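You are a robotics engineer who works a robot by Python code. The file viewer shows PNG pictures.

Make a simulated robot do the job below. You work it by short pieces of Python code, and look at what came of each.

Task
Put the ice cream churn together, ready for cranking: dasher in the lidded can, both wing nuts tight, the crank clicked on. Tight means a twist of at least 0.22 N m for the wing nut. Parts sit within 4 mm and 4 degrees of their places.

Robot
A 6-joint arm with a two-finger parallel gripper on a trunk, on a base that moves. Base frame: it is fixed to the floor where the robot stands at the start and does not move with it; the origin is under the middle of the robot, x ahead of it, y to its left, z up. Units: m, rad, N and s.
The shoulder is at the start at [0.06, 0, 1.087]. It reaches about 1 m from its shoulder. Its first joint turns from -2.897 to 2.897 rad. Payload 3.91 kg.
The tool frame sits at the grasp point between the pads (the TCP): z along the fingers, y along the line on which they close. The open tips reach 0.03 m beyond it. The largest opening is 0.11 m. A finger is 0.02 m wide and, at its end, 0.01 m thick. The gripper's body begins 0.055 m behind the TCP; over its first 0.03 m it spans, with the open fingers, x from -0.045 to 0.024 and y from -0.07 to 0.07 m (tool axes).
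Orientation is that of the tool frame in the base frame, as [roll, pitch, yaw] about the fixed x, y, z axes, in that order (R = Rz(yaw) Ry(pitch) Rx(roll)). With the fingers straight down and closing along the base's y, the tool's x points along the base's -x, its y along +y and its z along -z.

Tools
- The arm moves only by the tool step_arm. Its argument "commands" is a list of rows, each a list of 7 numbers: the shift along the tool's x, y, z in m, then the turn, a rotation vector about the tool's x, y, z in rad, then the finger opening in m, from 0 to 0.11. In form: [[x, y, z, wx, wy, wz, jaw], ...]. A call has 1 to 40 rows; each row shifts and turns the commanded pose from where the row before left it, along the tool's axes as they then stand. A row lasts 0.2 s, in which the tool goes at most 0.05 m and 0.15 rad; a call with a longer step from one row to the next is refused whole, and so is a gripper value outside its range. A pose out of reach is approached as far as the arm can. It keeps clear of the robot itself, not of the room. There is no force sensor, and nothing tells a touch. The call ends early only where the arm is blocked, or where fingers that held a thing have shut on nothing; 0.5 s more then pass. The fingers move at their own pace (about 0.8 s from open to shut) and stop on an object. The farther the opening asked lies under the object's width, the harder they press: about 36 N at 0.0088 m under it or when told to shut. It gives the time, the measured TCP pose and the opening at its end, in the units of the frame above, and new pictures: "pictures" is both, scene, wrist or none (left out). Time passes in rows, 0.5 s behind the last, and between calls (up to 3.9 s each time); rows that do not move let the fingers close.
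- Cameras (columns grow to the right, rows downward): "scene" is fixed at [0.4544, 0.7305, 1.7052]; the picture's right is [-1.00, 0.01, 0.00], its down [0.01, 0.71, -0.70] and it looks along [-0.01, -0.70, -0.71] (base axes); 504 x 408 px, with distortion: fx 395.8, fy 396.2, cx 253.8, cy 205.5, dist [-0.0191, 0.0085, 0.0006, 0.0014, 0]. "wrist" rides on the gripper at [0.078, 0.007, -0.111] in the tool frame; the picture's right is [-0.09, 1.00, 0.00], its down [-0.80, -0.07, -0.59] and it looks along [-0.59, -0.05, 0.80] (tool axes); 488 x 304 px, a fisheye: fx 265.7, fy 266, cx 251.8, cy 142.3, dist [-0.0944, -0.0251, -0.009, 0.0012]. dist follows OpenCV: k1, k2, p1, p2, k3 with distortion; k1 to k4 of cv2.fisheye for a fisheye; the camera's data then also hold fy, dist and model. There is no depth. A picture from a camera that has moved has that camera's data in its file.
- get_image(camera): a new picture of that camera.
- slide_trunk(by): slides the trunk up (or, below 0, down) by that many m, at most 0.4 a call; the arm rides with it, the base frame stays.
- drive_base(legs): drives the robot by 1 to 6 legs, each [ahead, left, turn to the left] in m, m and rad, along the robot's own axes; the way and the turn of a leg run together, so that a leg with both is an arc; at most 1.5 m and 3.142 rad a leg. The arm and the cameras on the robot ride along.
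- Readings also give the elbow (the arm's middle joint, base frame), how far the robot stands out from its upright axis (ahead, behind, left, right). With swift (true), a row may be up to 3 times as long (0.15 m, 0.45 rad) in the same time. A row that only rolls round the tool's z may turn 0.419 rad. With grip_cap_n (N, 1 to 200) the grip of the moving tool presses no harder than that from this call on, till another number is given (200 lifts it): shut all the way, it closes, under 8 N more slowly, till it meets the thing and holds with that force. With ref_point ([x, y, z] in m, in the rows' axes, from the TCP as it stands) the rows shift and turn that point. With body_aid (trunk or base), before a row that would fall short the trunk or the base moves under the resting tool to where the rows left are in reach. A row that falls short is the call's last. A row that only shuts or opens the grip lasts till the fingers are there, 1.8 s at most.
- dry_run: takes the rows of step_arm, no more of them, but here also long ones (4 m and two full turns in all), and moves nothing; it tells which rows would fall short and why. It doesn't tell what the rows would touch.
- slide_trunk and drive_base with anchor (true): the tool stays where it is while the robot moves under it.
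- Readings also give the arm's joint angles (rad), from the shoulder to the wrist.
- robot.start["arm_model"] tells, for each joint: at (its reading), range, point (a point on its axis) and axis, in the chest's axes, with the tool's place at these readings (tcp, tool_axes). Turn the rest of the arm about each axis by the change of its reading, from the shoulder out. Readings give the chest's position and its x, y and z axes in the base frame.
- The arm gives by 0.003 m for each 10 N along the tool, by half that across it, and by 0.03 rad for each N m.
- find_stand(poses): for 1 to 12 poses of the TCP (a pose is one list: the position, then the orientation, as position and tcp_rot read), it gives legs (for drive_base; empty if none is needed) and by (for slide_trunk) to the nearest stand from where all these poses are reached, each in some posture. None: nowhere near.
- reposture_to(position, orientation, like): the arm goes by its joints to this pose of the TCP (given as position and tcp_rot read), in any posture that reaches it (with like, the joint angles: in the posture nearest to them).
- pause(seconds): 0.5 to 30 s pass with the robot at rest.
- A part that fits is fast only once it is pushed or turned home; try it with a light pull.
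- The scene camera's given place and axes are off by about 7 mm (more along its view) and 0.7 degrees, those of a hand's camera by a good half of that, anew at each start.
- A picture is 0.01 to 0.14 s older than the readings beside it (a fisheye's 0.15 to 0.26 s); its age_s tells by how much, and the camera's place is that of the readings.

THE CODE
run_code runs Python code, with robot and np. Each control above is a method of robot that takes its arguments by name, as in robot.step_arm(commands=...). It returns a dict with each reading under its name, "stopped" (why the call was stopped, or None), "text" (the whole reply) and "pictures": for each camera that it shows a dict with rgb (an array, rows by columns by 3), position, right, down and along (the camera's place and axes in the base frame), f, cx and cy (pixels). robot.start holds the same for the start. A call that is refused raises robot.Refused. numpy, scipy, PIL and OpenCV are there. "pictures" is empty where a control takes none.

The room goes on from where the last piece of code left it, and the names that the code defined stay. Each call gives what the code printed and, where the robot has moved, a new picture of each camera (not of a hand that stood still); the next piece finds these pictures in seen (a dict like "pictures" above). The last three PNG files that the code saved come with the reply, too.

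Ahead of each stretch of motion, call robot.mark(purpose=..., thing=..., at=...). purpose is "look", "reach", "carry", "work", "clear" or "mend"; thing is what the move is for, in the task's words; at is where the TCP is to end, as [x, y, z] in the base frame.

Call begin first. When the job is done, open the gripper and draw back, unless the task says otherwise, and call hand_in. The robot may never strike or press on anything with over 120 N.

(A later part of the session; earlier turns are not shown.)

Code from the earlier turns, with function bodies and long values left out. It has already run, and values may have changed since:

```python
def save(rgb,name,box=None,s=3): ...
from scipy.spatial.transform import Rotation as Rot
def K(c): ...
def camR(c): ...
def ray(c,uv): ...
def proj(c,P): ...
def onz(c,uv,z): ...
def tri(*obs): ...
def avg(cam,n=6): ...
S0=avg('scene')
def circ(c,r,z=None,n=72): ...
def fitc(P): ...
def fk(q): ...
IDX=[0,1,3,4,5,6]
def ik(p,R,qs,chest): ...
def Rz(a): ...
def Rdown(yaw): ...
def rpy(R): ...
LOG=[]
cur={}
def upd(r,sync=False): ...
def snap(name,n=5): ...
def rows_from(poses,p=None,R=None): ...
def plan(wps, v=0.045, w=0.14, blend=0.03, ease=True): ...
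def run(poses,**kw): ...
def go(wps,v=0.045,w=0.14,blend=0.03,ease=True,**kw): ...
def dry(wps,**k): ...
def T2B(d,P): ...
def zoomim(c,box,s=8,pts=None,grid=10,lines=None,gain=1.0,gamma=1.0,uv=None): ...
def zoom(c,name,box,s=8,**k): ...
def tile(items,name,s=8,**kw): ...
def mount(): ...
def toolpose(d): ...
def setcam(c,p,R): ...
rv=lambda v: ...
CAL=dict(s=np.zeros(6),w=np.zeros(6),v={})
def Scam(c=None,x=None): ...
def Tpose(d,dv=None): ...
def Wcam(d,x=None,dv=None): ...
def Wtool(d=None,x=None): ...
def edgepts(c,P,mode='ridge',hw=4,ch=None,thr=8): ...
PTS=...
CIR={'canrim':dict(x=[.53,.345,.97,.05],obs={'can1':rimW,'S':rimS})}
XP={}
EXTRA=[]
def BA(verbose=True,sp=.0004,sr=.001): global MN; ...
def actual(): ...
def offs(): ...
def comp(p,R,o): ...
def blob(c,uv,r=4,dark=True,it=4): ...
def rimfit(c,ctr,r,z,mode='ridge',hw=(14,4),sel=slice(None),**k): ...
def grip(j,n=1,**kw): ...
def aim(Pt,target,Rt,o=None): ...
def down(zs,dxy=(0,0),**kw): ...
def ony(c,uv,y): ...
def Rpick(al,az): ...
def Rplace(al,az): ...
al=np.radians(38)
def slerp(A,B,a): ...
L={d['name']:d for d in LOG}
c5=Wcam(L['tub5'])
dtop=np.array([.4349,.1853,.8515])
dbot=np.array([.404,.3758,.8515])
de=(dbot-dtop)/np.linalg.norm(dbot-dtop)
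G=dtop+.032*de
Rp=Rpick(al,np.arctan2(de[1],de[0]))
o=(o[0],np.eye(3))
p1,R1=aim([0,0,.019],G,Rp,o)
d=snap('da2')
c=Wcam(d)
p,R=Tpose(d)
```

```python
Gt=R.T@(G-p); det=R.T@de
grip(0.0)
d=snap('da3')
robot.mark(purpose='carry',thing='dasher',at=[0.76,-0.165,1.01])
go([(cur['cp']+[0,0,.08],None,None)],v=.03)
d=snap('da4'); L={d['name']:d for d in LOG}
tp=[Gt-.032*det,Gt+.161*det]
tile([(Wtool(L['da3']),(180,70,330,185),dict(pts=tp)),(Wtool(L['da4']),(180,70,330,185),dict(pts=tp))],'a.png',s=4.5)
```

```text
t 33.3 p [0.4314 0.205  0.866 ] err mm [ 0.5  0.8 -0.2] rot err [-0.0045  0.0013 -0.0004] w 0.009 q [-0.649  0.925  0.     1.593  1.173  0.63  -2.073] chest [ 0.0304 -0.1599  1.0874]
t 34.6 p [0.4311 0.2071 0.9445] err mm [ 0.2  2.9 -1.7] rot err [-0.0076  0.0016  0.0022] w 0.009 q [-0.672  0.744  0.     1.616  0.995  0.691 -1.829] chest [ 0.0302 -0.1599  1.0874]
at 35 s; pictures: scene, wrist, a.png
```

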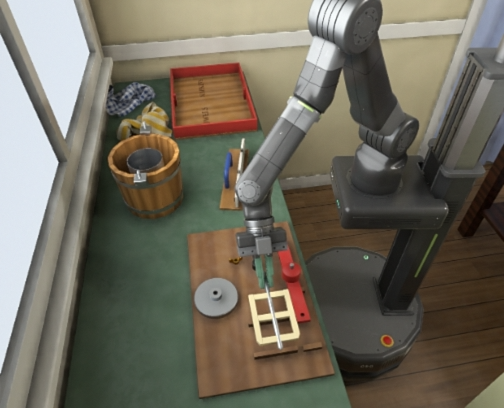

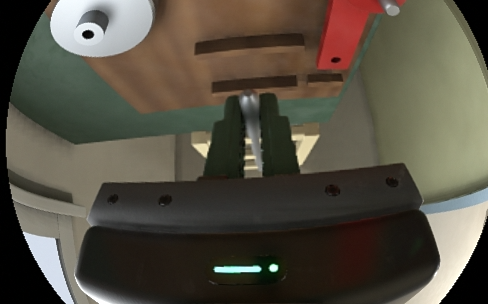

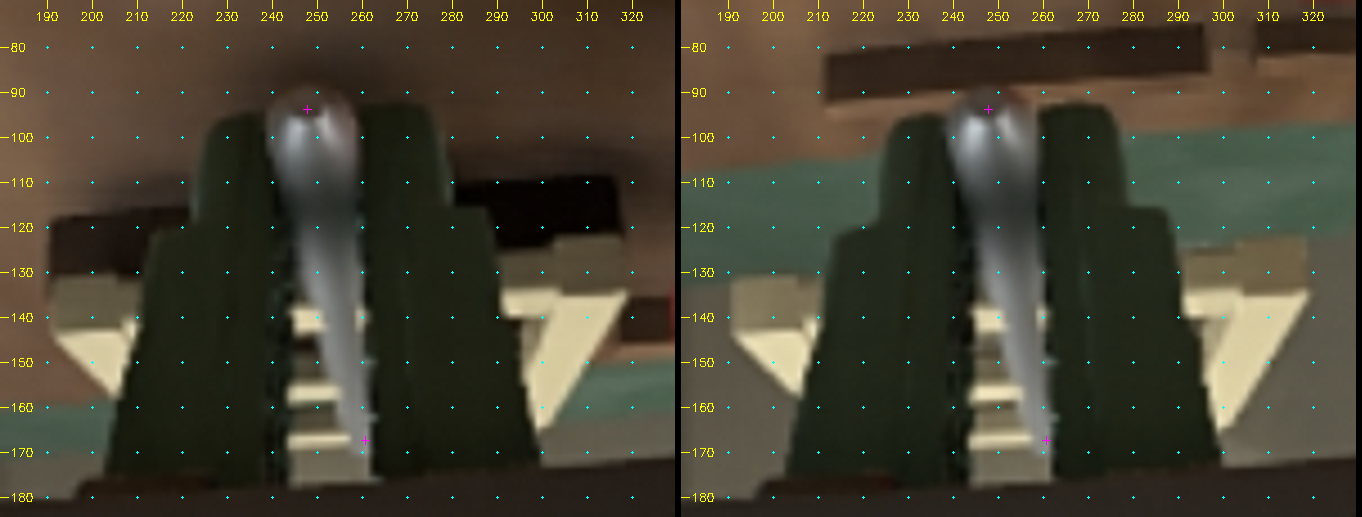

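```python
def align(a,b):
    v=np.cross(a,b); s=np.linalg.norm(v); return np.eye(3) if s<1e-9 else rv(v/s*np.arctan2(s,a@b))
Rq=Rplace(al,np.radians(-35)); Rq=align(Rq@det,np.array([0,0,-1.]))@Rq
CT=np.array([.7724,-.1751])
def tcpG(g,R): return np.array(g)-R@Gt
Ra=slerp(cur['cR'],Rq,.35); Rb=slerp(cur['cR'],Rq,.85)
w=[(tcpG([.50,.15,1.09],Ra),Ra,None),(tcpG([.67,-.09,1.21],Rb),Rb,None),(tcpG([*CT,1.21],Rq),Rq,None),(tcpG([*CT,1.16],Rq),Rq,None)]
def sim(w,pt=None,**k):
    q=cur['q']
    for p,R,j in plan(w,**k):
        q,e=ik(p,R,q,cur['chest']); print(q[IDX].round(2),round(e,4),(p if pt is None else p+R@pt).round(3))
sim(w,tp[1],blend=.05); dry(w)
```

```text
[-0.68  0.7   1.61  0.88  0.7  -1.74] 0.0 [0.408 0.366 0.941]
[-0.7   0.62  1.59  0.63  0.74 -1.55] 0.0 [0.417 0.349 0.956]
[-0.72  0.56  1.56  0.42  0.82 -1.42] 0.0 [0.427 0.329 0.972]
[-0.73  0.52  1.52  0.24  0.91 -1.34] 0.0 [0.439 0.307 0.989]
[-0.73  0.49  1.47  0.09  1.   -1.32] 0.0 [0.455 0.278 1.002]
[-0.71  0.47  1.45 -0.02  1.06 -1.34] 0.0 [0.476 0.24  1.009]
[-0.67  0.46  1.44 -0.13  1.09 -1.39] 0.0 [0.501 0.195 1.012]
[-0.63  0.45  1.43 -0.24  1.11 -1.45] 0.0 [0.527 0.148 1.016]
[-0.58  0.45  1.42 -0.35  1.11 -1.5 ] 0.0 [0.554 0.101 1.022]
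[-0.54  0.45  1.42 -0.45  1.1  -1.56] 0.0 [0.583 0.053 1.029]
[-0.48  0.45  1.42 -0.56  1.06 -1.62] 0.0 [0.612 0.005 1.039]
[-0.43  0.46  1.42 -0.68  1.01 -1.66] 0.0 [ 0.645 -0.043  1.047]
[-0.37  0.49  1.4  -0.77  0.95 -1.7 ] 0.0 [ 0.681 -0.085  1.051]
[-0.3   0.54  1.37 -0.86  0.87 -1.72] 0.0 [ 0.72  -0.124  1.05 ]
[-0.24  0.59  1.34 -0.96  0.8  -1.72] 0.0 [ 0.759 -0.162  1.048]
[-0.22  0.63  1.37 -1.05  0.73 -1.64] 0.0 [ 0.772 -0.175  1.02 ]
[-0.21  0.65  1.41 -1.11  0.7  -1.57] 0.0 [ 0.772 -0.175  0.999]
17 every row is in reach
at 35 s; pictures: scene, wrist
```

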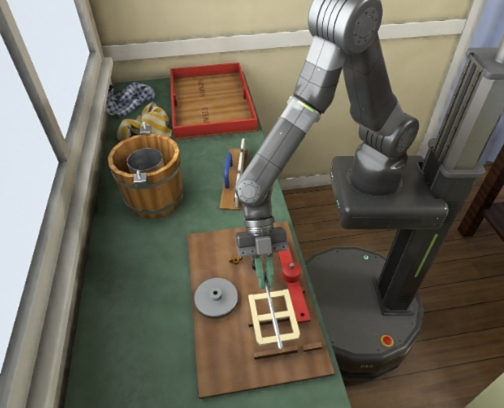

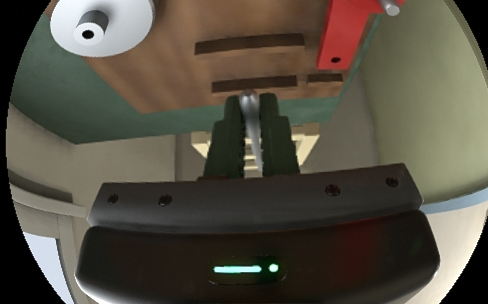

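```python
go(w,v=.04,w=.125,blend=.04)
d=snap('da5'); c=Wcam(d); p,R=Tpose(d); print(p,p-cur['cp'],p+R@tp[0],p+R@tp[1])
cT=CIR['canT']['x']
zoom(c,'a.png',(100,60,420,190),4,grid=10,pts=[p+R@tp[0],p+R@tp[1],XP['studNtop'],XP['studFtop']],lines=[circ(cT[:3],.0501)])
zoom(Scam(d['S']),'b.png',(100,60,190,185),8,pts=[p+R@tp[0],p+R@tp[1]],lines=[circ(cT[:3],.0501)])
```

```text
t 39.3 p [ 0.7625 -0.1659  1.1718] err mm [1.8 1.1 0.5] rot err [0.0005 0.0006 0.0012] w 0.009 q [-0.218  0.654  0.     1.396 -1.1    0.71  -1.576] chest [ 0.0299 -0.1604  1.0858]
[ 0.7621 -0.1658  1.1733] [0.0013 0.0011 0.0019] [ 0.7737 -0.174   1.1939] [ 0.7737 -0.1736  1.0009]
at 39 s; pictures: scene, wrist, a.png, b.png
```

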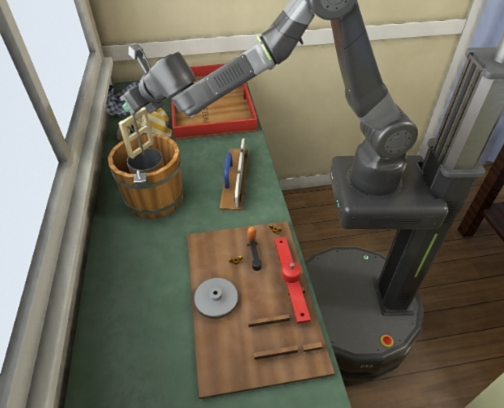

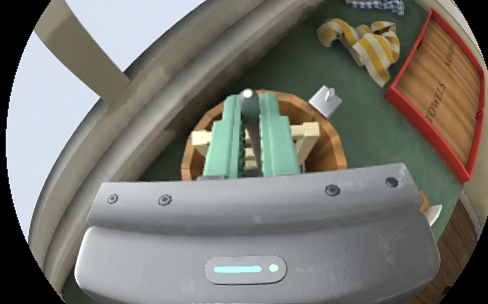

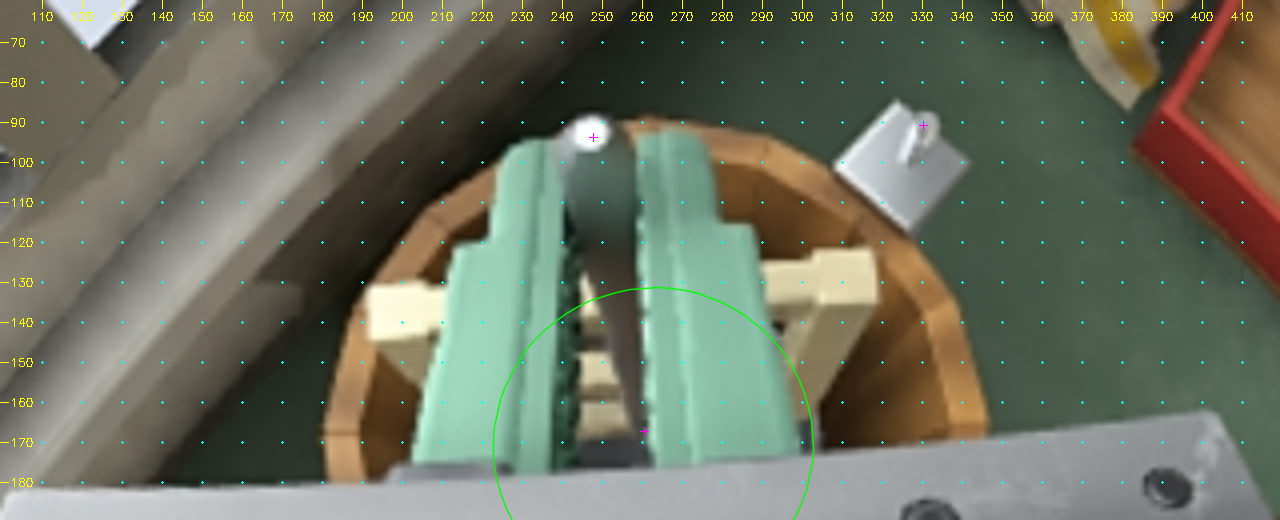

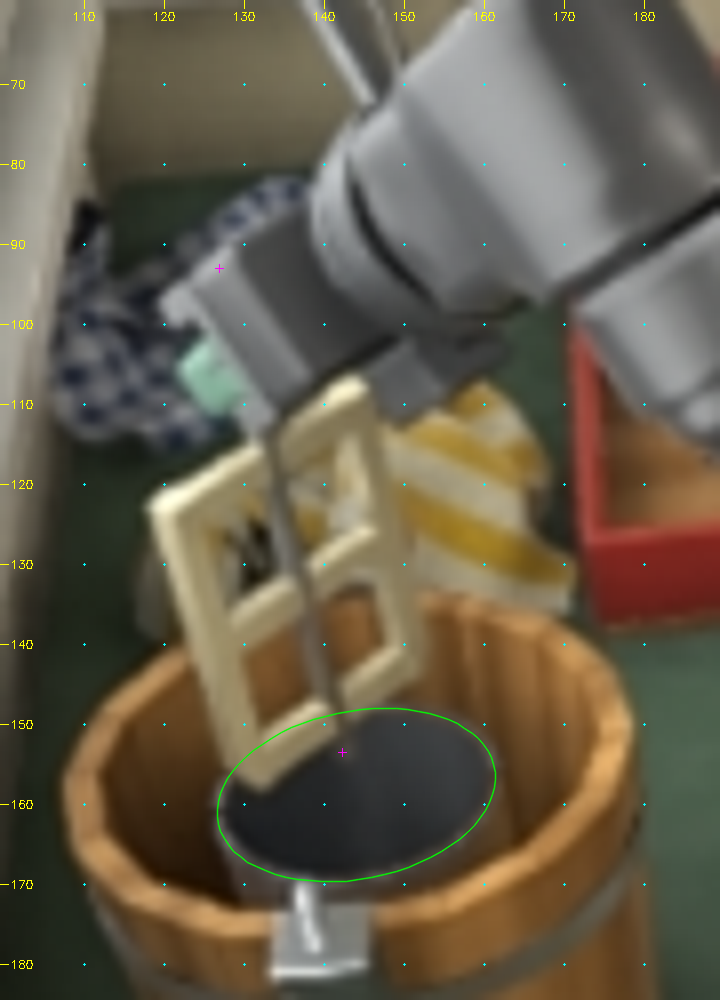

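```python
down([.008,.02,.032,.044],(-.0013,-.0013))
p,R=actual(); print(p-cur['cp'],p+R@tp[0],p+R@tp[1])
tip=p+R@tp[1]
if (p-cur['cp'])[2]<.005:
    dxy=CT-tip[:2]; h=tip[2]-.856
    down(np.array([.15,.4,.65,.87,1])*h,dxy*.8)
d=snap('da6'); c=Wcam(d); p,R=Tpose(d); print(p,p-cur['cp'],p+R@tp[0],p+R@tp[1])
zoom(c,'a.png',(100,0,420,190),4,grid=10,pts=[p+R@tp[0],p+R@tp[1],XP['studNtop'],XP['studFtop']],lines=[circ(cT[:3],.0501)])
zoom(Scam(d['S']),'b.png',(100,90,220,200),8,pts=[p+R@tp[0]])
```

```text
t 40.5 p [ 0.7606 -0.1662  1.1266] err mm [ 1.2  2.1 -0.7] rot err [0.002  0.0007 0.0008] w 0.009 q [-0.202  0.702  0.     1.471 -1.239  0.651 -1.407] chest [ 0.03   -0.1604  1.0858]
[ 0.      0.0027 -0.0012] [ 0.7711 -0.1737  1.1468] [ 0.7712 -0.1731  0.9538]
t 41.9 p [ 0.7607 -0.1674  1.0287] err mm [ 0.3  2.4 -0.8] rot err [ 0.001   0.0014 -0.0008] w 0.009 q [-0.159  0.843  0.     1.553 -1.576  0.581 -1.031] chest [ 0.0301 -0.1605  1.0858]
[ 0.7604 -0.1675  1.0289] [ 0.      0.0023 -0.0006] [ 0.7721 -0.1757  1.0495] [ 0.7722 -0.1752  0.8565]
at 42 s; pictures: scene, wrist, a.png, b.png
```

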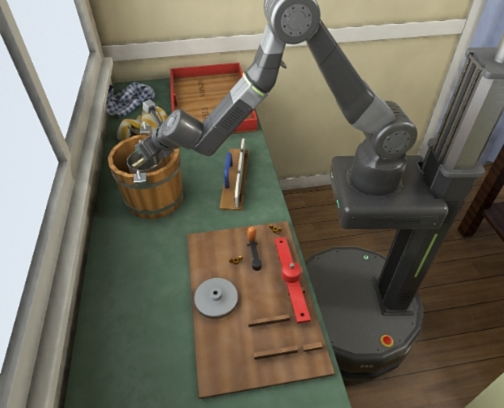

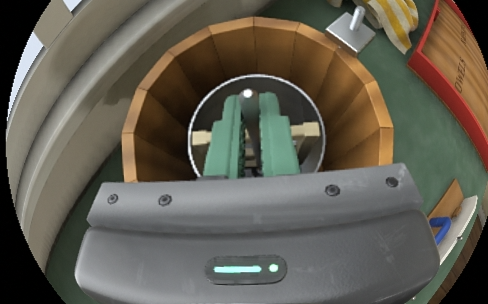

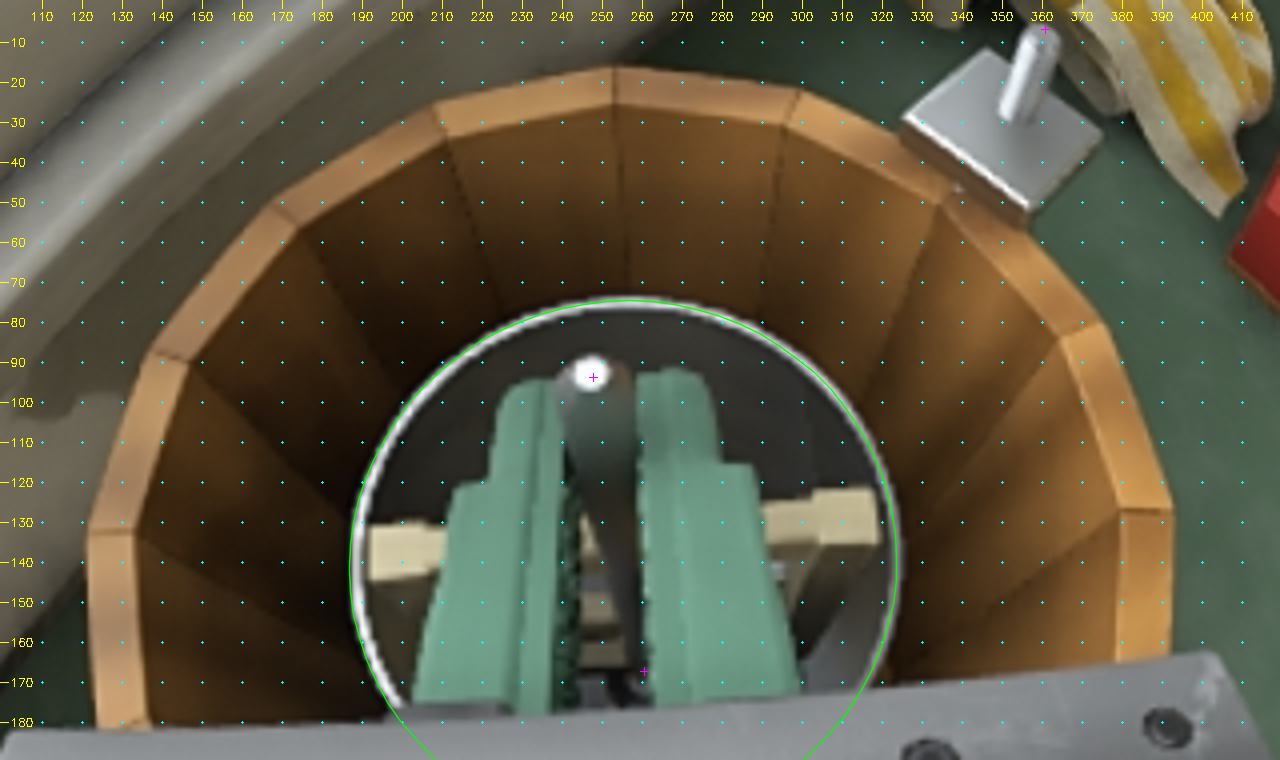

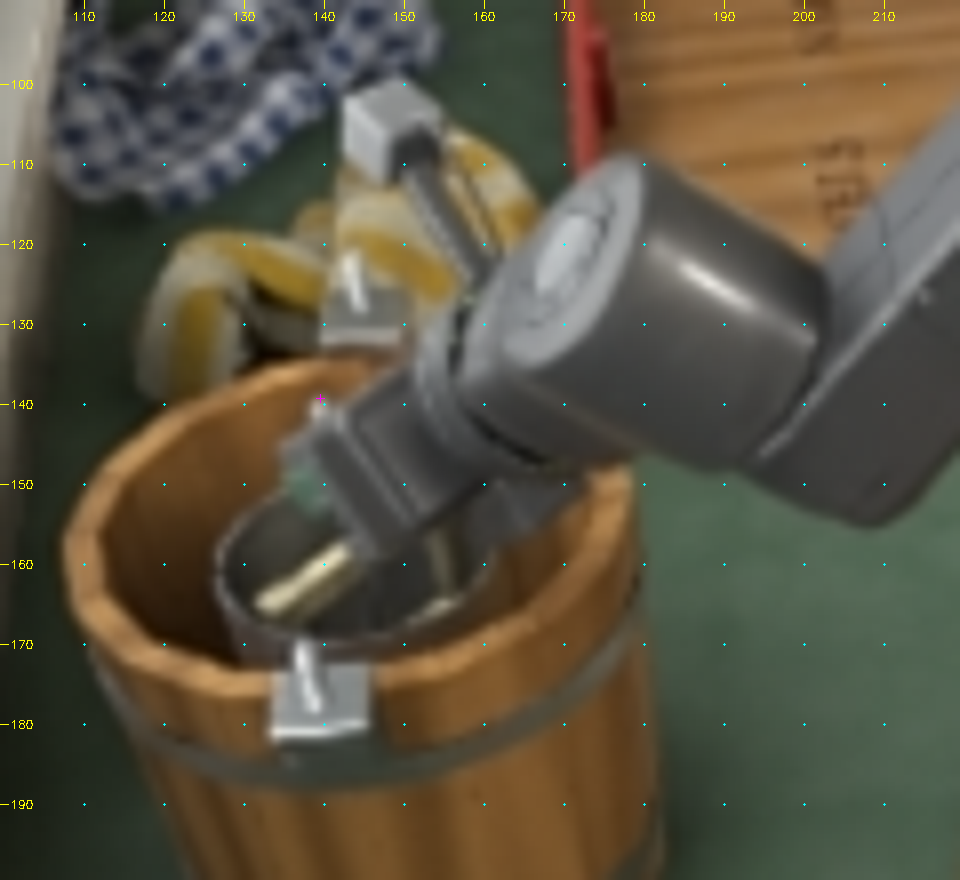

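```python
down([.007,.014,.019,.022],(.0002,0))
d=snap('da7'); c=Wcam(d); p,R=Tpose(d); print(p,p-cur['cp'],p+R@tp[0],p+R@tp[1])
zoom(c,'a.png',(100,0,420,190),4,grid=10,pts=[p+R@tp[0],p+R@tp[1],XP['studNtop'],XP['studFtop']],lines=[circ(cT[:3],.0501)])
```

```text
t 43.1 p [ 0.7597 -0.167   1.0133] err mm [-0.9  2.8  5.8] rot err [-0.0016 -0.0089  0.0021] w 0.009 q [-0.154  0.874  0.     1.559 -1.649  0.583 -0.953] chest [ 0.0296 -0.1611  1.0865]
[ 0.7597 -0.1674  1.0136] [-0.0008  0.0025  0.0061] [ 0.7712 -0.1755  1.0344] [ 0.7726 -0.1758  0.8414]
at 43 s; pictures: scene, wrist, a.png
```

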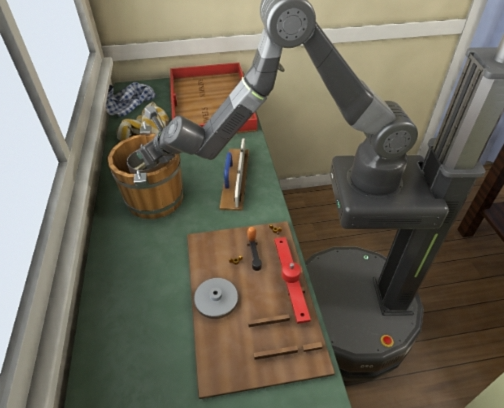

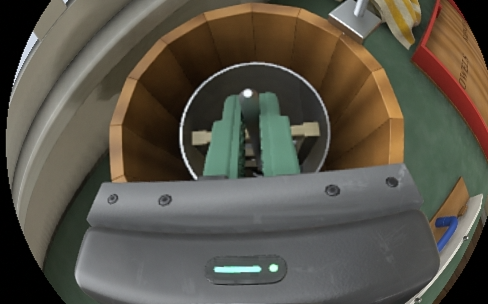

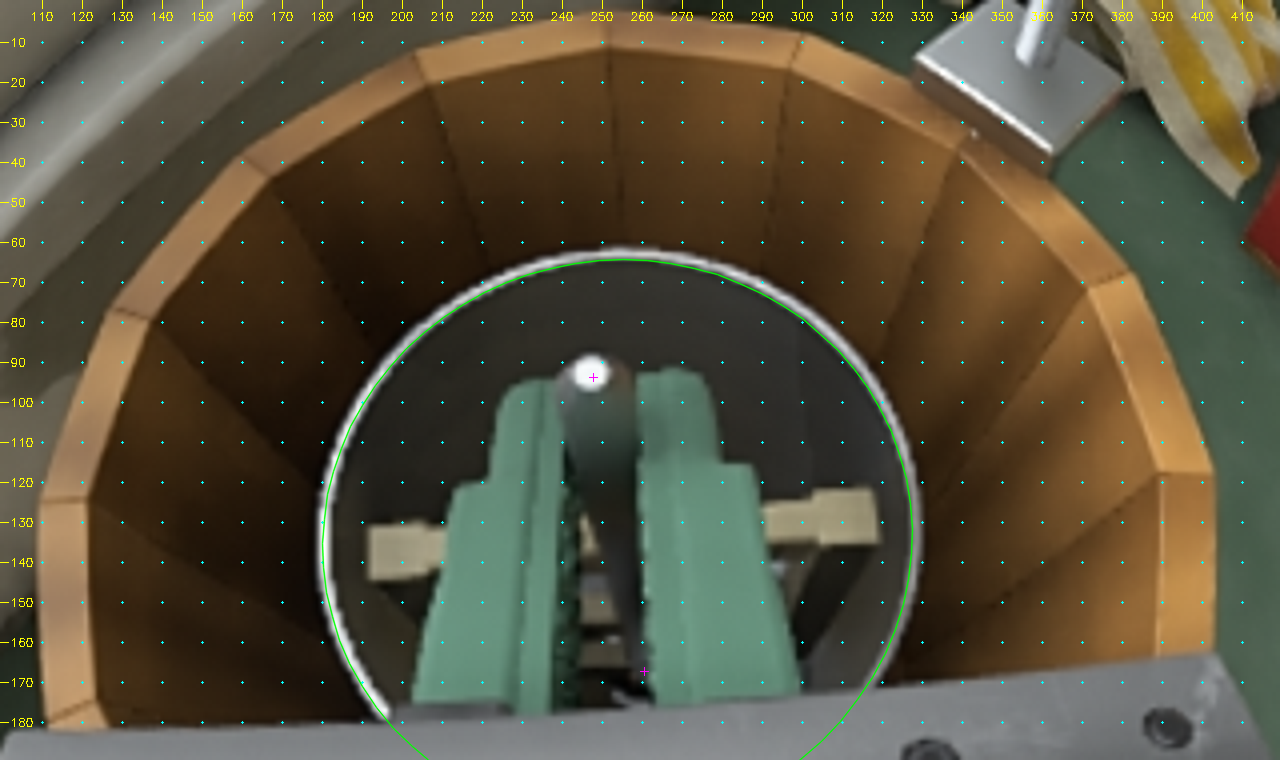

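```python
robot.mark(purpose='clear',thing='dasher',at=[0.74,-0.153,1.05])
p0=cur['cp']+[0,0,.0055]; R_=cur['cR']; b=-R_[:,2]
run([(p0,R_,0.0),(p0,R_,.06)]+[(p0+b*s+[0,0,s*.4],R_,.06) for s in(.012,.03)])
d=snap('da8'); c=Wcam(d); p,R=Tpose(d); print(p,p-cur['cp'])
zoom(c,'a.png',(100,0,420,190),4,grid=10,pts=[[*CT,1.034],XP['studFtop']],lines=[circ(cT[:3],.0501)])
zoom(Scam(d['S']),'b.png',(105,115,185,190),12,pts=[[*CT,1.034]])
```

```text
t 44.8 p [ 0.7414 -0.1541  1.0437] err mm [0.2 2.1 0.3] rot err [0.0001 0.0033 0.0019] w 0.0596 q [-0.194  0.794  0.     1.6   -1.545  0.606 -1.04 ] chest [ 0.031  -0.1603  1.0867]
[ 0.7401 -0.1549  1.0436] [-0.0011  0.0013  0.0002]
at 45 s; pictures: scene, wrist, a.png, b.png
```

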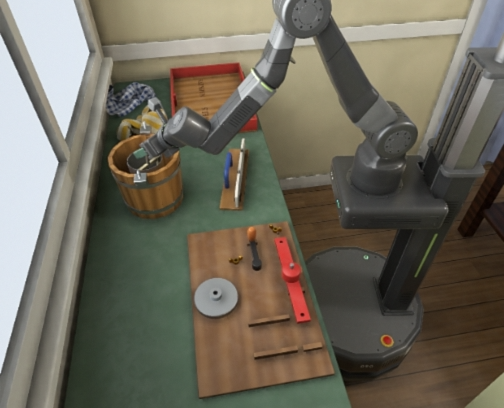

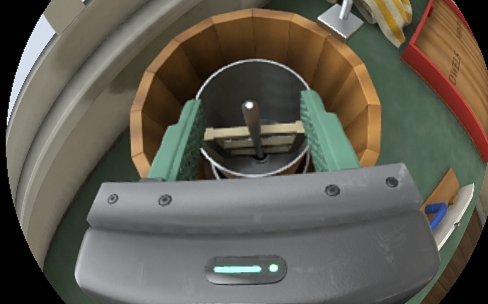

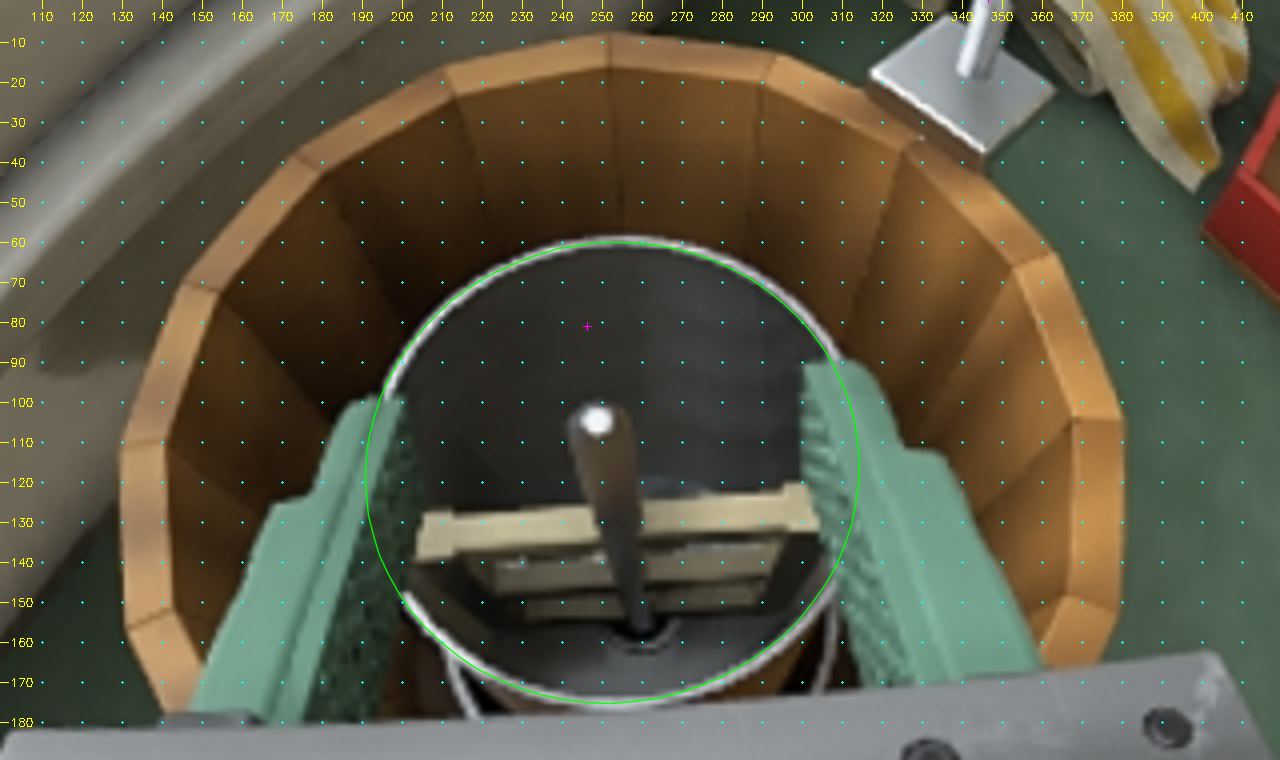

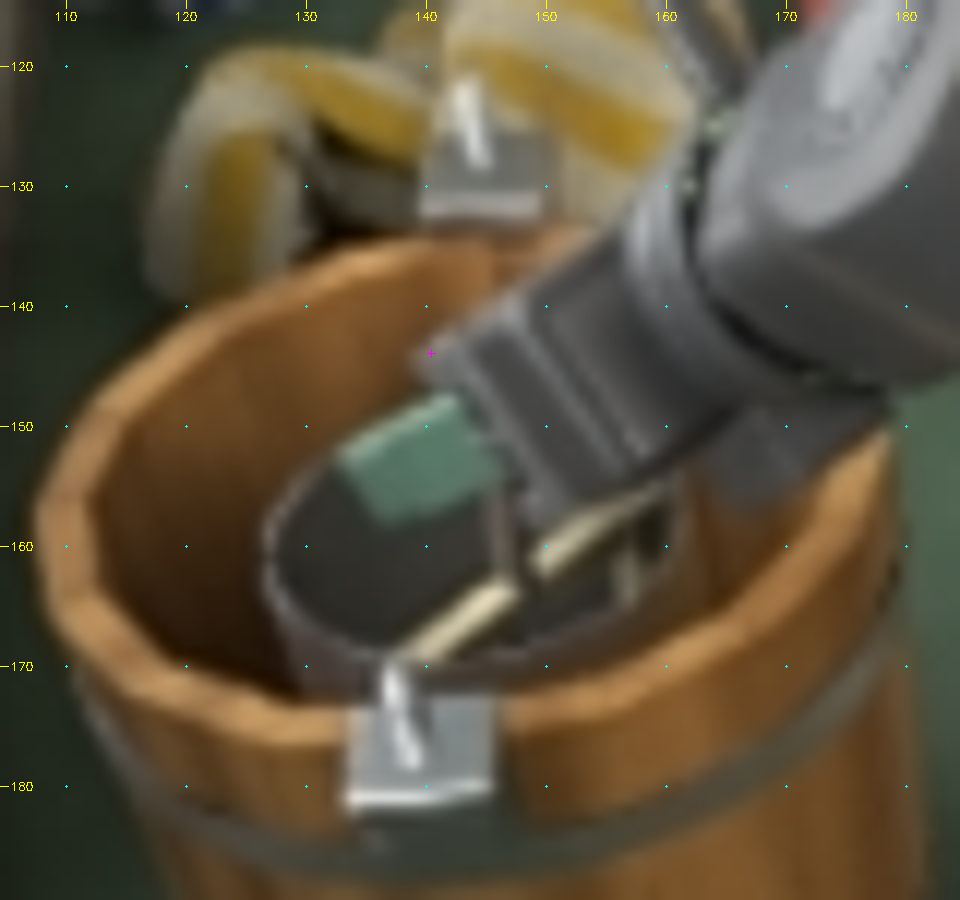

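```python
u=blob(c,(248.7,104.3),6,dark=False); PTS['dtop2']=dict(da8=tuple(u)); print(u,onz(c,u,1.034))
robot.mark(purpose='reach',thing='lid',at=[0.552,0.2006,0.877])
Rl=Rdown(.35)
w=[(cur['cp']+[-.02,.015,.05],None,.055),([.58,.14,1.0],slerp(cur['cR'],Rl,.85),None),([.552,.199,.925],Rl,None)]
sim(w,blend=.06); go(w,blend=.06)
d=snap('li1'); c=Wcam(d); p,R=Tpose(d); print(p,p-cur['cp'])
zoom(c,'a.png',(40,0,400,190),3.6,grid=10,pts=[XP['lidhole'],XP['nut2']])
zoom(Scam(d['S']),'b.png',(105,115,185,190),12,pts=[[*CT,1.034]])
```

```text
[248.81   104.6811] [ 0.7589 -0.1664  1.034 ]
[-0.21  0.75  1.61 -1.49  0.62 -1.09] 0.0 [ 0.733 -0.15   1.063]
[-0.26  0.7   1.62 -1.38  0.67 -1.15] 0.0 [ 0.719 -0.136  1.089]
[-0.32  0.7   1.59 -1.25  0.76 -1.11] 0.0 [ 0.709 -0.117  1.085]
[-0.38  0.72  1.55 -1.13  0.84 -1.04] 0.0 [ 0.699 -0.097  1.079]
[-0.43  0.74  1.51 -1.02  0.92 -0.97] 0.0 [ 0.689 -0.077  1.072]
[-0.47  0.75  1.47 -0.92  0.99 -0.9 ] 0.0 [ 0.679 -0.058  1.066]
[-0.51  0.77  1.43 -0.83  1.06 -0.81] 0.0 [ 0.669 -0.038  1.059]
[-0.54  0.79  1.39 -0.74  1.11 -0.73] 0.0 [ 0.659 -0.018  1.052]
[-0.57  0.8   1.35 -0.65  1.16 -0.64] 0.0 [0.649 0.002 1.046]
[-0.59  0.82  1.31 -0.57  1.2  -0.54] 0.0 [0.639 0.022 1.039]
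[-0.62  0.83  1.28 -0.49  1.23 -0.44] 0.0 [0.63  0.041 1.033]
[-0.64  0.83  1.25 -0.41  1.24 -0.33] 0.0 [0.62  0.061 1.026]
[-0.65  0.84  1.23 -0.34  1.25 -0.22] 0.0 [0.61  0.081 1.02 ]
[-0.67  0.85  1.22 -0.27  1.24 -0.11] 0.0 [0.6   0.101 1.013]
[-0.69  0.85  1.21 -0.2   1.22  0.  ] 0.0 [0.59  0.12  1.006]
[-0.71  0.86  1.22 -0.14  1.17  0.12] 0.0 [0.58  0.141 0.993]
[-0.73  0.88  1.23 -0.08  1.1   0.24] 0.0 [0.569 0.164 0.97 ]
[-0.76  0.92  1.25 -0.02  1.    0.36] 0.0 [0.558 0.187 0.94 ]
[-0.77  0.94  1.26  0.    0.95  0.42] 0.0 [0.552 0.199 0.925]
t 49.0 p [0.5517 0.202  0.9235] err mm [-0.3  3.  -1.5] rot err [-0.0067  0.005  -0.0024] w 0.0546 q [-0.778  0.944  0.     1.244 -0.002  0.96   0.429] chest [ 0.0296 -0.1595  1.0871]
[0.55   0.2016 0.9228] [-0.002   0.0026 -0.0022]
at 49 s; pictures: scene, wrist, a.png, b.png
```

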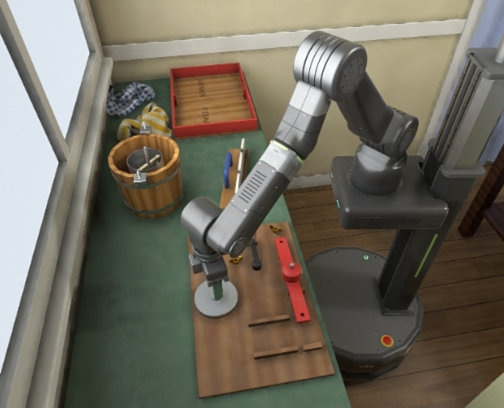

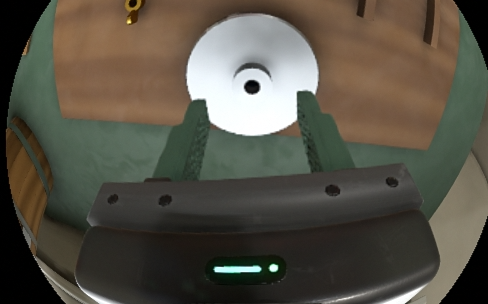

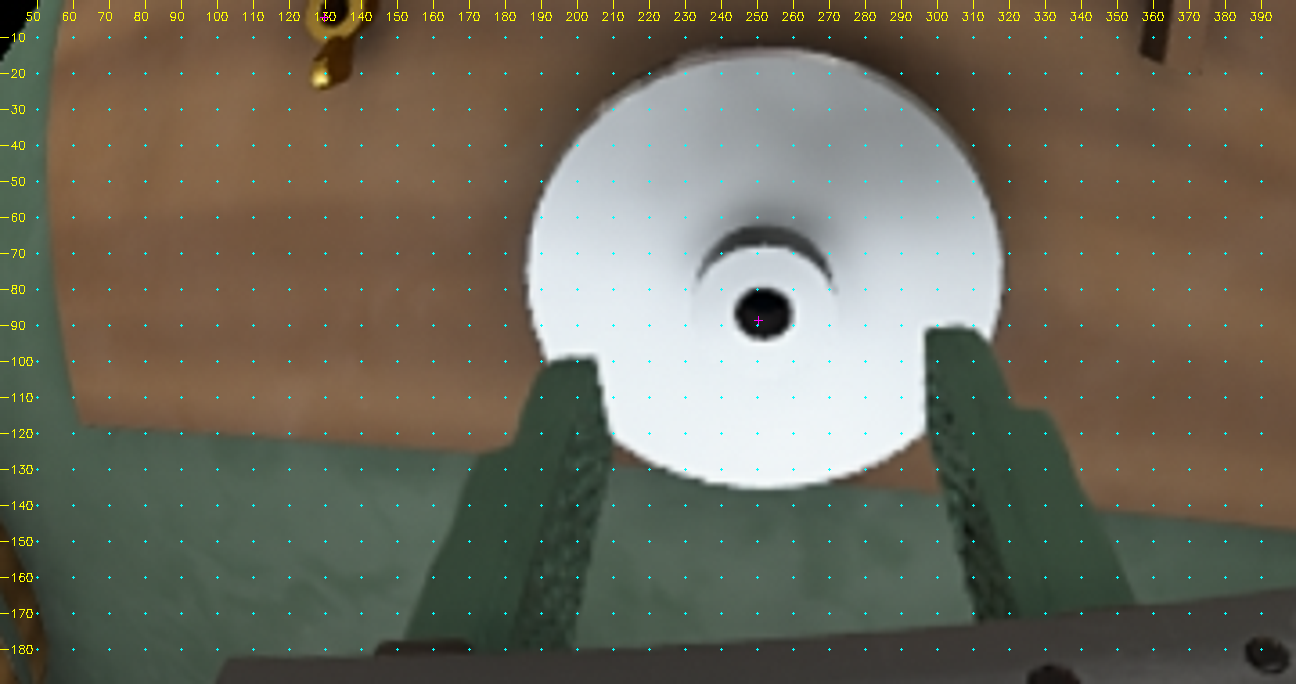

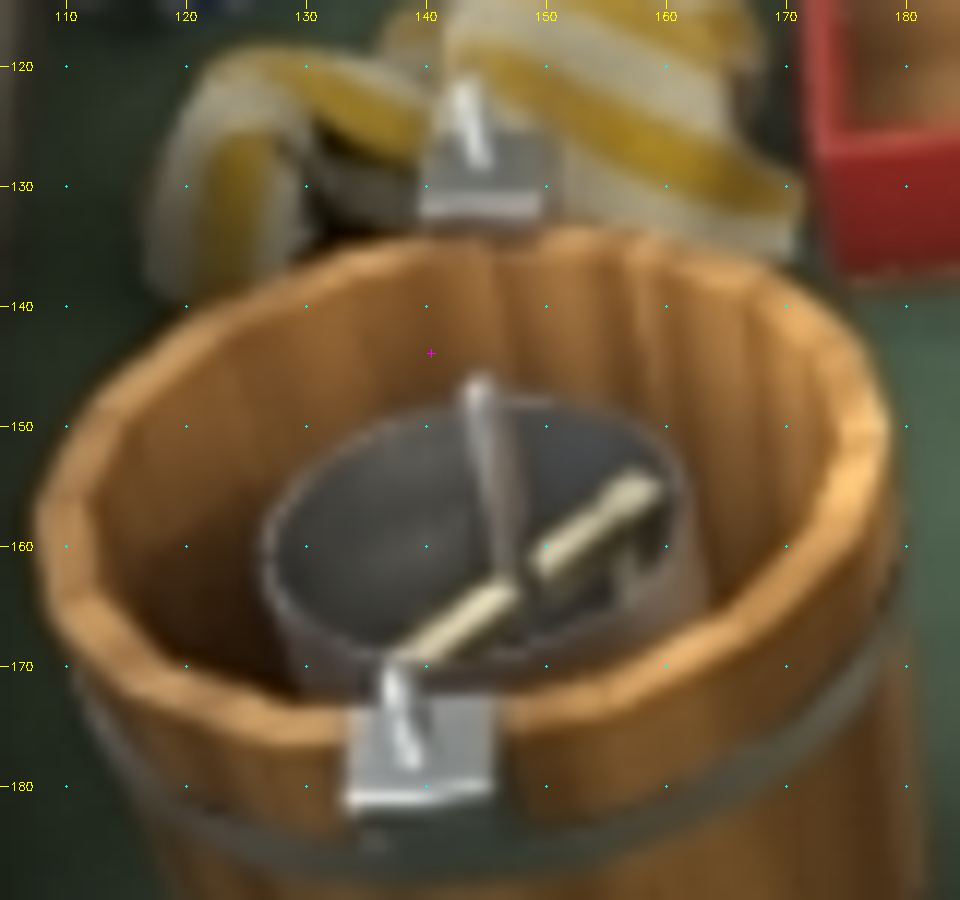

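```python
L={d['name']:d for d in LOG}
PTS['lidhole']['li1']=tuple(blob(c,(251.7,86.7),12)); PTS['boardB']['li1']=(61.5,117.5)
ct,r,sd,e=rimfit(c,[.551,.2015],.053,.844,'fall',hw=(4,2)); e=e[(e[:,1]>35)&((e[:,1]<88)|(e[:,1]>126))]; print(ct,r,sd,len(e)); CIR['lid']['obs']['li1']=e
c1=Wcam(L['da1']); ct,r,sd,e=rimfit(c1,[.552,.2006],.053,.844,'fall',hw=(4,2),sel=slice(3,25)); print(ct,r,sd,len(e)); CIR['lid']['obs']['da1']=e
EXTRA.append(lambda P,C:(C['lid'][:2]-P['lidhole'][:2])/.0001)
for v in('da6','da8'):
    cc=Wcam(L[v]); e=edgepts(cc,circ(cT[:3],.0501,n=60),'ridge',hw=3,thr=30); e=e[(e[:,1]<(170 if v=='da6' else 88))|((v=='da8')&(e[:,1]>165)&(e[:,0]>225))]; print(v,fitc(onz(cc,e,cT[2]))); CIR['canT']['obs'][v]=e
PTS['dtop2']['S']=(144.6,146.4)
PTS['studFtop'].update(da5=(330.3,90.3),da6=(360.0,9.3))
BA(sp=.0007,sr=.001); print(CAL['v'])
tile([(Wcam(L['da5']),(305,78,350,123),dict(pts=[XP['studFtop'],XP['studFbase']])),(Wcam(L['da6']),(330,0,375,45),dict(pts=[XP['studFtop'],XP['studFbase']]))],'a.png',s=14,grid=5)
```

```text
[0.5511 0.2017] 0.05301863950381694 0.0001720895366546318 25
[0.5534 0.2017] 0.05395039046296617 0.00015903694433687154 19
da6 (array([ 0.7726, -0.176 ]), np.float64(0.04948906382707156), np.float64(0.00010853826801804783))
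da8 (array([ 0.7721, -0.1764]), np.float64(0.05036906536189188), np.float64(0.00016153741545505573))
can1 {} rms 0.15
can3 {} rms 0.12
can4 {} rms 0.06
can5 {} rms 0.1
can6 {} rms 0.1
da1 {} rms 0.09
da5 {} rms 0.08
da6 {'studFtop': (0.1, -0.6)} rms 0.45
da8 {} rms 0.04
driven {} rms 0.2
li1 {'boardB': (-0.1, 0.7)} rms 0.38
start {} rms 0.13
tub1 {} rms 0.23
tub2 {} rms 0.25
tub5 {} rms 0.13
S {} rms 0.18
TW [[1.1, -0.8], [0.9, 0.5], [-0.3, -0.2], [-0.4, 0.5]]
TS [[-0.3, -0.1], [0.1, -0.5], [0.2, -0.5], [0.3, -0.2], [-0.0, 0.2], [0.4, 0.1]]
canrim can1 mean -0.03 sd 0.18
canrim S mean 0.04 sd 0.11
canrim3 can3 mean 0.03 sd 0.12
lid can1 mean -0.01 sd 0.14
lid can3 mean 0.05 sd 0.21
lid li1 mean -0.02 sd 0.19
lid da1 mean -0.01 sd 0.16
seat tub1 mean -0.01 sd 0.25
ring tub1 mean -0.0 sd 0.17
tubrim tub1 mean 0.01 sd 0.26
canT tub5 mean -0.07 sd 0.12
canT da6 mean -0.0 sd 0.15
canT da8 mean 0.06 sd 0.17
scene [ 0.0026  0.0014  0.001   0.0017 -0.004   0.0007] [0.002  0.0012 0.0026 0.0021 0.002  0.0011]
wrist [ 0.0017 -0.0007 -0.0032 -0.0058  0.0006 -0.0006] [0.0005 0.0004 0.0005 0.0011 0.0017 0.0009] [ 0.0781  0.0066 -0.1112]
boardA [ 0.3543 -0.065   0.8275] [0.8 1.  0.8]
boardB [ 0.6488 -0.015   0.8275] [0.7 0.6 0.8]
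hole1 [0.3797 0.0294 0.8462] [0.8 1.1 1.1]
hole2 [0.3426 0.2592 0.8544] [0.7 0.8 0.8]
lidhole [0.552  0.2007 0.8594] [0.4 0.4 0.7]
nut2 [0.5056 0.0868 0.8386] [0.5 1.  1.1]
nut1 [ 0.3931 -0.0248  0.8386] [0.8 1.  1.1]
crankhub [0.4483 0.1014 0.8502] [0.6 1.  1.3]
dc2 [0.4698 0.2535 0.8555] [0.5 0.5 0.7]
studNtop [ 0.7579 -0.0597  1.0344] [0.5 0.5 0.8]
studNbase [ 0.7579 -0.0598  1.0089] [0.5 0.5 0.9]
studFtop [ 0.7863 -0.2904  1.0343] [0.5 0.6 0.8]
studFbase [ 0.7864 -0.2904  1.009 ] [0.5 0.6 0.9]
dc1 [0.3801 0.2395 0.8558] [0.6 0.8 0.8]
dashtop [0.4349 0.1855 0.8509] [0.5 0.8 0.9]
dashbot [0.4039 0.376  0.852 ] [0.7 0.9 0.9]
stub [0.3611 0.1431 0.8962] [0.7 0.7 0.7]
dtop2 [ 0.7604 -0.1664  1.0315] [0.8 0.6 1.7]
canrim [0.5281 0.3481 0.977  0.0502] [0.6 0.5 0.9 0.2]
canrim3 [0.5258 0.3547 0.977  0.0502] [0.6 0.5 0.9 0.2]
lid [0.552  0.2007 0.8456 0.053 ] [0.4 0.4 0.7 0.2]
seat [ 0.7722 -0.1751  0.8308  0.0539] [0.5 0.4 2.5 0.4]
ring [ 0.7722 -0.1751  0.8511  0.0621] [0.5 0.4 2.3 0.4]
tubrim [ 0.7722 -0.1751  0.9972  0.1023] [0.5 0.4 1.6 0.5]
canT [ 0.7728 -0.1759  0.9812  0.0502] [0.5 0.4 1.  0.2]
{'can1': array([-0.0019,  0.001 , -0.0006,  0.0007,  0.0007, -0.0005]), 'can3': array([ 0.0007,  0.0008, -0.0012,  0.0005, -0.0001,  0.0002]), 'can4': array([ 0.    , -0.0003,  0.0002, -0.0002, -0.    , -0.    ]), 'can5': array([ 0.0003, -0.0005,  0.0004, -0.0004, -0.0001,  0.0002]), 'can6': array([-0.0001, -0.0004,  0.0003, -0.0002,  0.    , -0.0001]), 'da1': array([-0.0007,  0.0001, -0.    ,  0.0003,  0.0002,  0.0002]), 'da5': array([-0.0004,  0.0001, -0.0001,  0.0001,  0.0001, -0.0001]), 'da6': array([-0.0004,  0.0001,  0.0022, -0.0002,  0.0001,  0.0002]), 'da8': array([ 0.0007,  0.0001, -0.0005,  0.0001, -0.    ,  0.    ]), 'driven': array([-0.    ,  0.0003, -0.0003,  0.0002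,  0.0004,  0.0003]), 'li1': array([ 0.0009, -0.0006,  0.0013, -0.0007, -0.0003,  0.0006]), 'start': array([ 0.    , -0.0002,  0.0001, -0.0002, -0.0002, -0.0005]), 'tub1': array([ 0.0003,  0.0006, -0.0005,  0.0001, -0.    , -0.0002]), 'tub2': array([ 0.0001, -0.0007,  0.0002, -0.0003, -0.    ,  0.0001]), 'tub5': array([-0.0002, -0.0003, -0.0006,  0.0001, -0.0001, -0.0002])}
at 49 s; pictures: a.png
```

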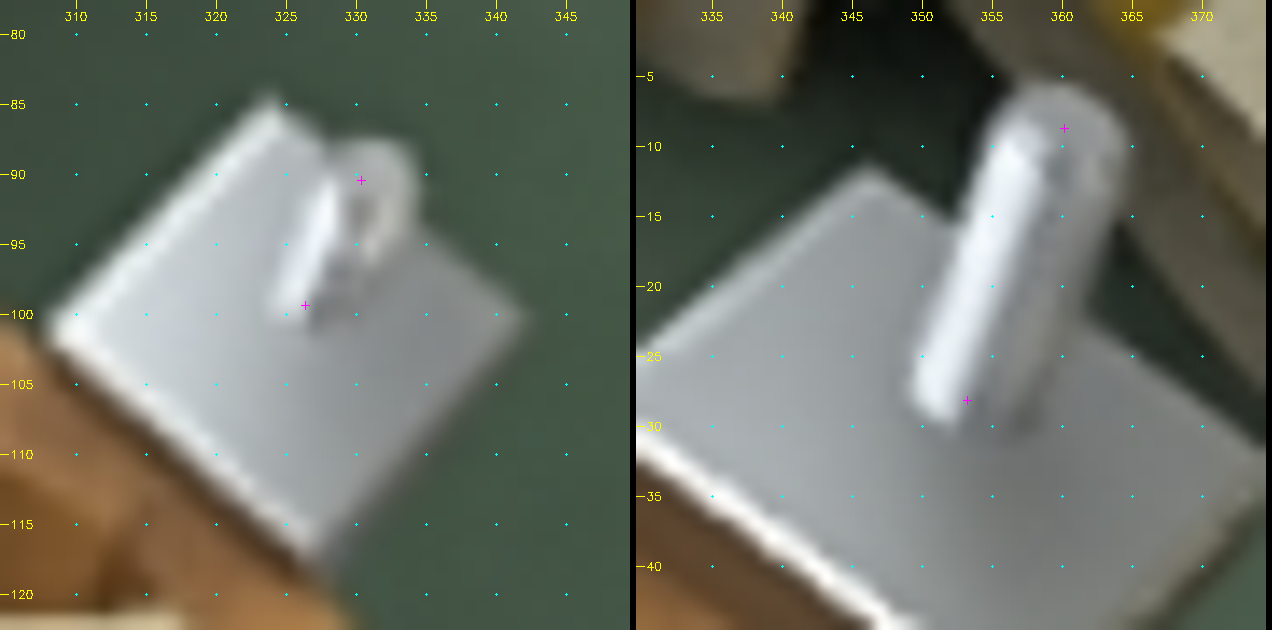

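```python
PTS['studFtop']['da6']=(360.0,8.3)
p,R=Tpose(L['li1']); o=((p-cur['cp']),rv(.6*Rot.from_matrix(R@cur['cR'].T).as_rotvec())); print(o[0])
p1,R1=aim([0,0,.019],XP['lidhole'],Rl,o)
go([(p1+[0,0,.015],R1,.05),(p1,R1,.05)],v=.016,blend=.01)
d=snap('li2'); c=Wcam(d); p,R=Tpose(d); u=blob(c,proj(c,XP['lidhole']),14); h=onz(c,u,.8594); print(p,p-cur['cp'],h,R.T@(h-p),R[:,2])
zoom(c,'a.png',(100,0,400,190),4,grid=10,pts=[XP['lidhole']],lines=[circ(CIR['lid']['x'][:3],.053)])
```

```text
[-0.0009  0.002  -0.001 ]
t 50.3 p [0.5526 0.1999 0.8779] err mm [-0.3  1.2 -1.4] rot err [-0.002   0.0051 -0.0025] w 0.0497 q [-0.773  1.018  0.     1.255  0.003  0.867  0.422] chest [ 0.0296 -0.1595  1.0871]
[0.552  0.1992 0.8788] [-0.0009  0.0005 -0.0005] [0.551  0.1986 0.8594] [ 0.0011 -0.0002  0.0194] [-0.0025  0.0031 -1.    ]
at 50 s; pictures: scene, wrist, a.png
```

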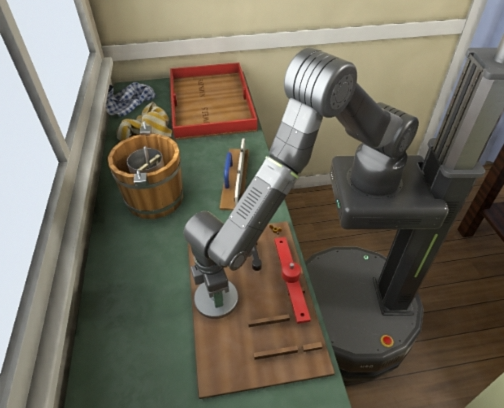

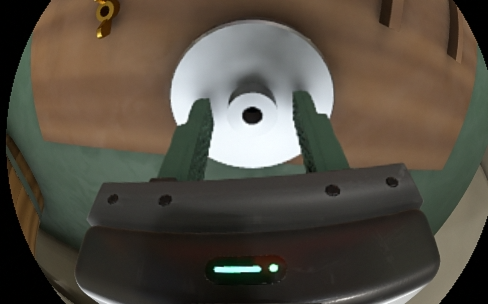

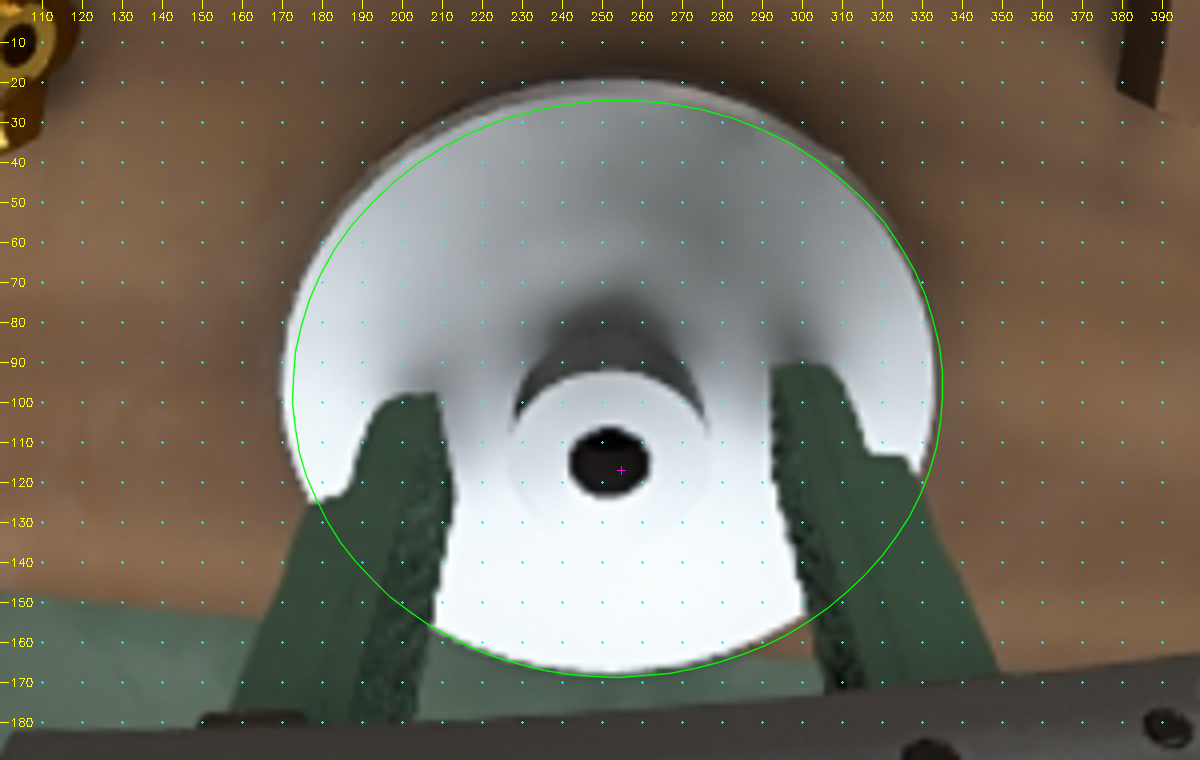

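```python
lidax=R.T@np.array([0,0,-1.]); Rgl=R.copy()
grip(0.015)
robot.mark(purpose='carry',thing='lid',at=[0.773,-0.175,1.018])
lidtop=np.array([.0011,0,.0194]); lidbot=lidtop+.032*lidax
Rt=Rz(.12-.35)@Rgl
p1=np.array([.7604,-.1664,1.043])-Rt@lidbot-np.array([0,.003,0])
w=[(cur['cp']+[0,0,.08],None,None),([.68,.0,1.115],slerp(cur['cR'],Rt,.7),None),(p1+[0,0,.025],Rt,None),(p1,Rt,None)]
go(w,blend=.04)
d=snap('li3'); c=Wcam(d); p,R=Tpose(d); print(p,p-cur['cp'],p+R@lidbot)
zoom(c,'a.png',(80,0,430,190),3.8,grid=10,pts=[p+R@lidtop]+[XP[k] for k in XP if 'stud' in k])
def studtile(c,name,s=14,r=22,**k):
    it=[]
    for n in 'FN':
        u=proj(c,(XP[f'stud{n}top']+XP[f'stud{n}base'])/2).round().astype(int); it.append((c,(u[0]-r,u[1]-r,u[0]+r,u[1]+r),dict(pts=[XP[f'stud{n}top'],XP[f'stud{n}base']])))
    tile(it,name,s=s,grid=5,**k)
studtile(c,'b.png',gamma=1.5)
zoom(Scam(d['S']),'c.png',(105,105,185,190),11,pts=[XP['dtop2']])
```

```text
t 51.2 p [0.5524 0.1999 0.8778] err mm [-0.5  1.2 -1.5] rot err [-0.0036  0.0066 -0.0025] w 0.0285 q [-0.773  1.018  0.     1.255  0.003  0.867  0.422] chest [ 0.0296 -0.1595  1.0871]
t 54.4 p [ 0.762  -0.1685  1.094 ] err mm [ 0.5  0.8 -0.4] rot err [-0.0025  0.0024  0.0022] w 0.0285 q [-0.086  0.929  0.     0.74   0.002  1.477 -0.035] chest [ 0.0313 -0.1608  1.0864]
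[ 0.7621 -0.1698  1.0935] [ 0.0006 -0.0004 -0.0009] [ 0.7608 -0.1699  1.0421]
at 54 s; pictures: scene, wrist, a.png, b.png, c.png
```

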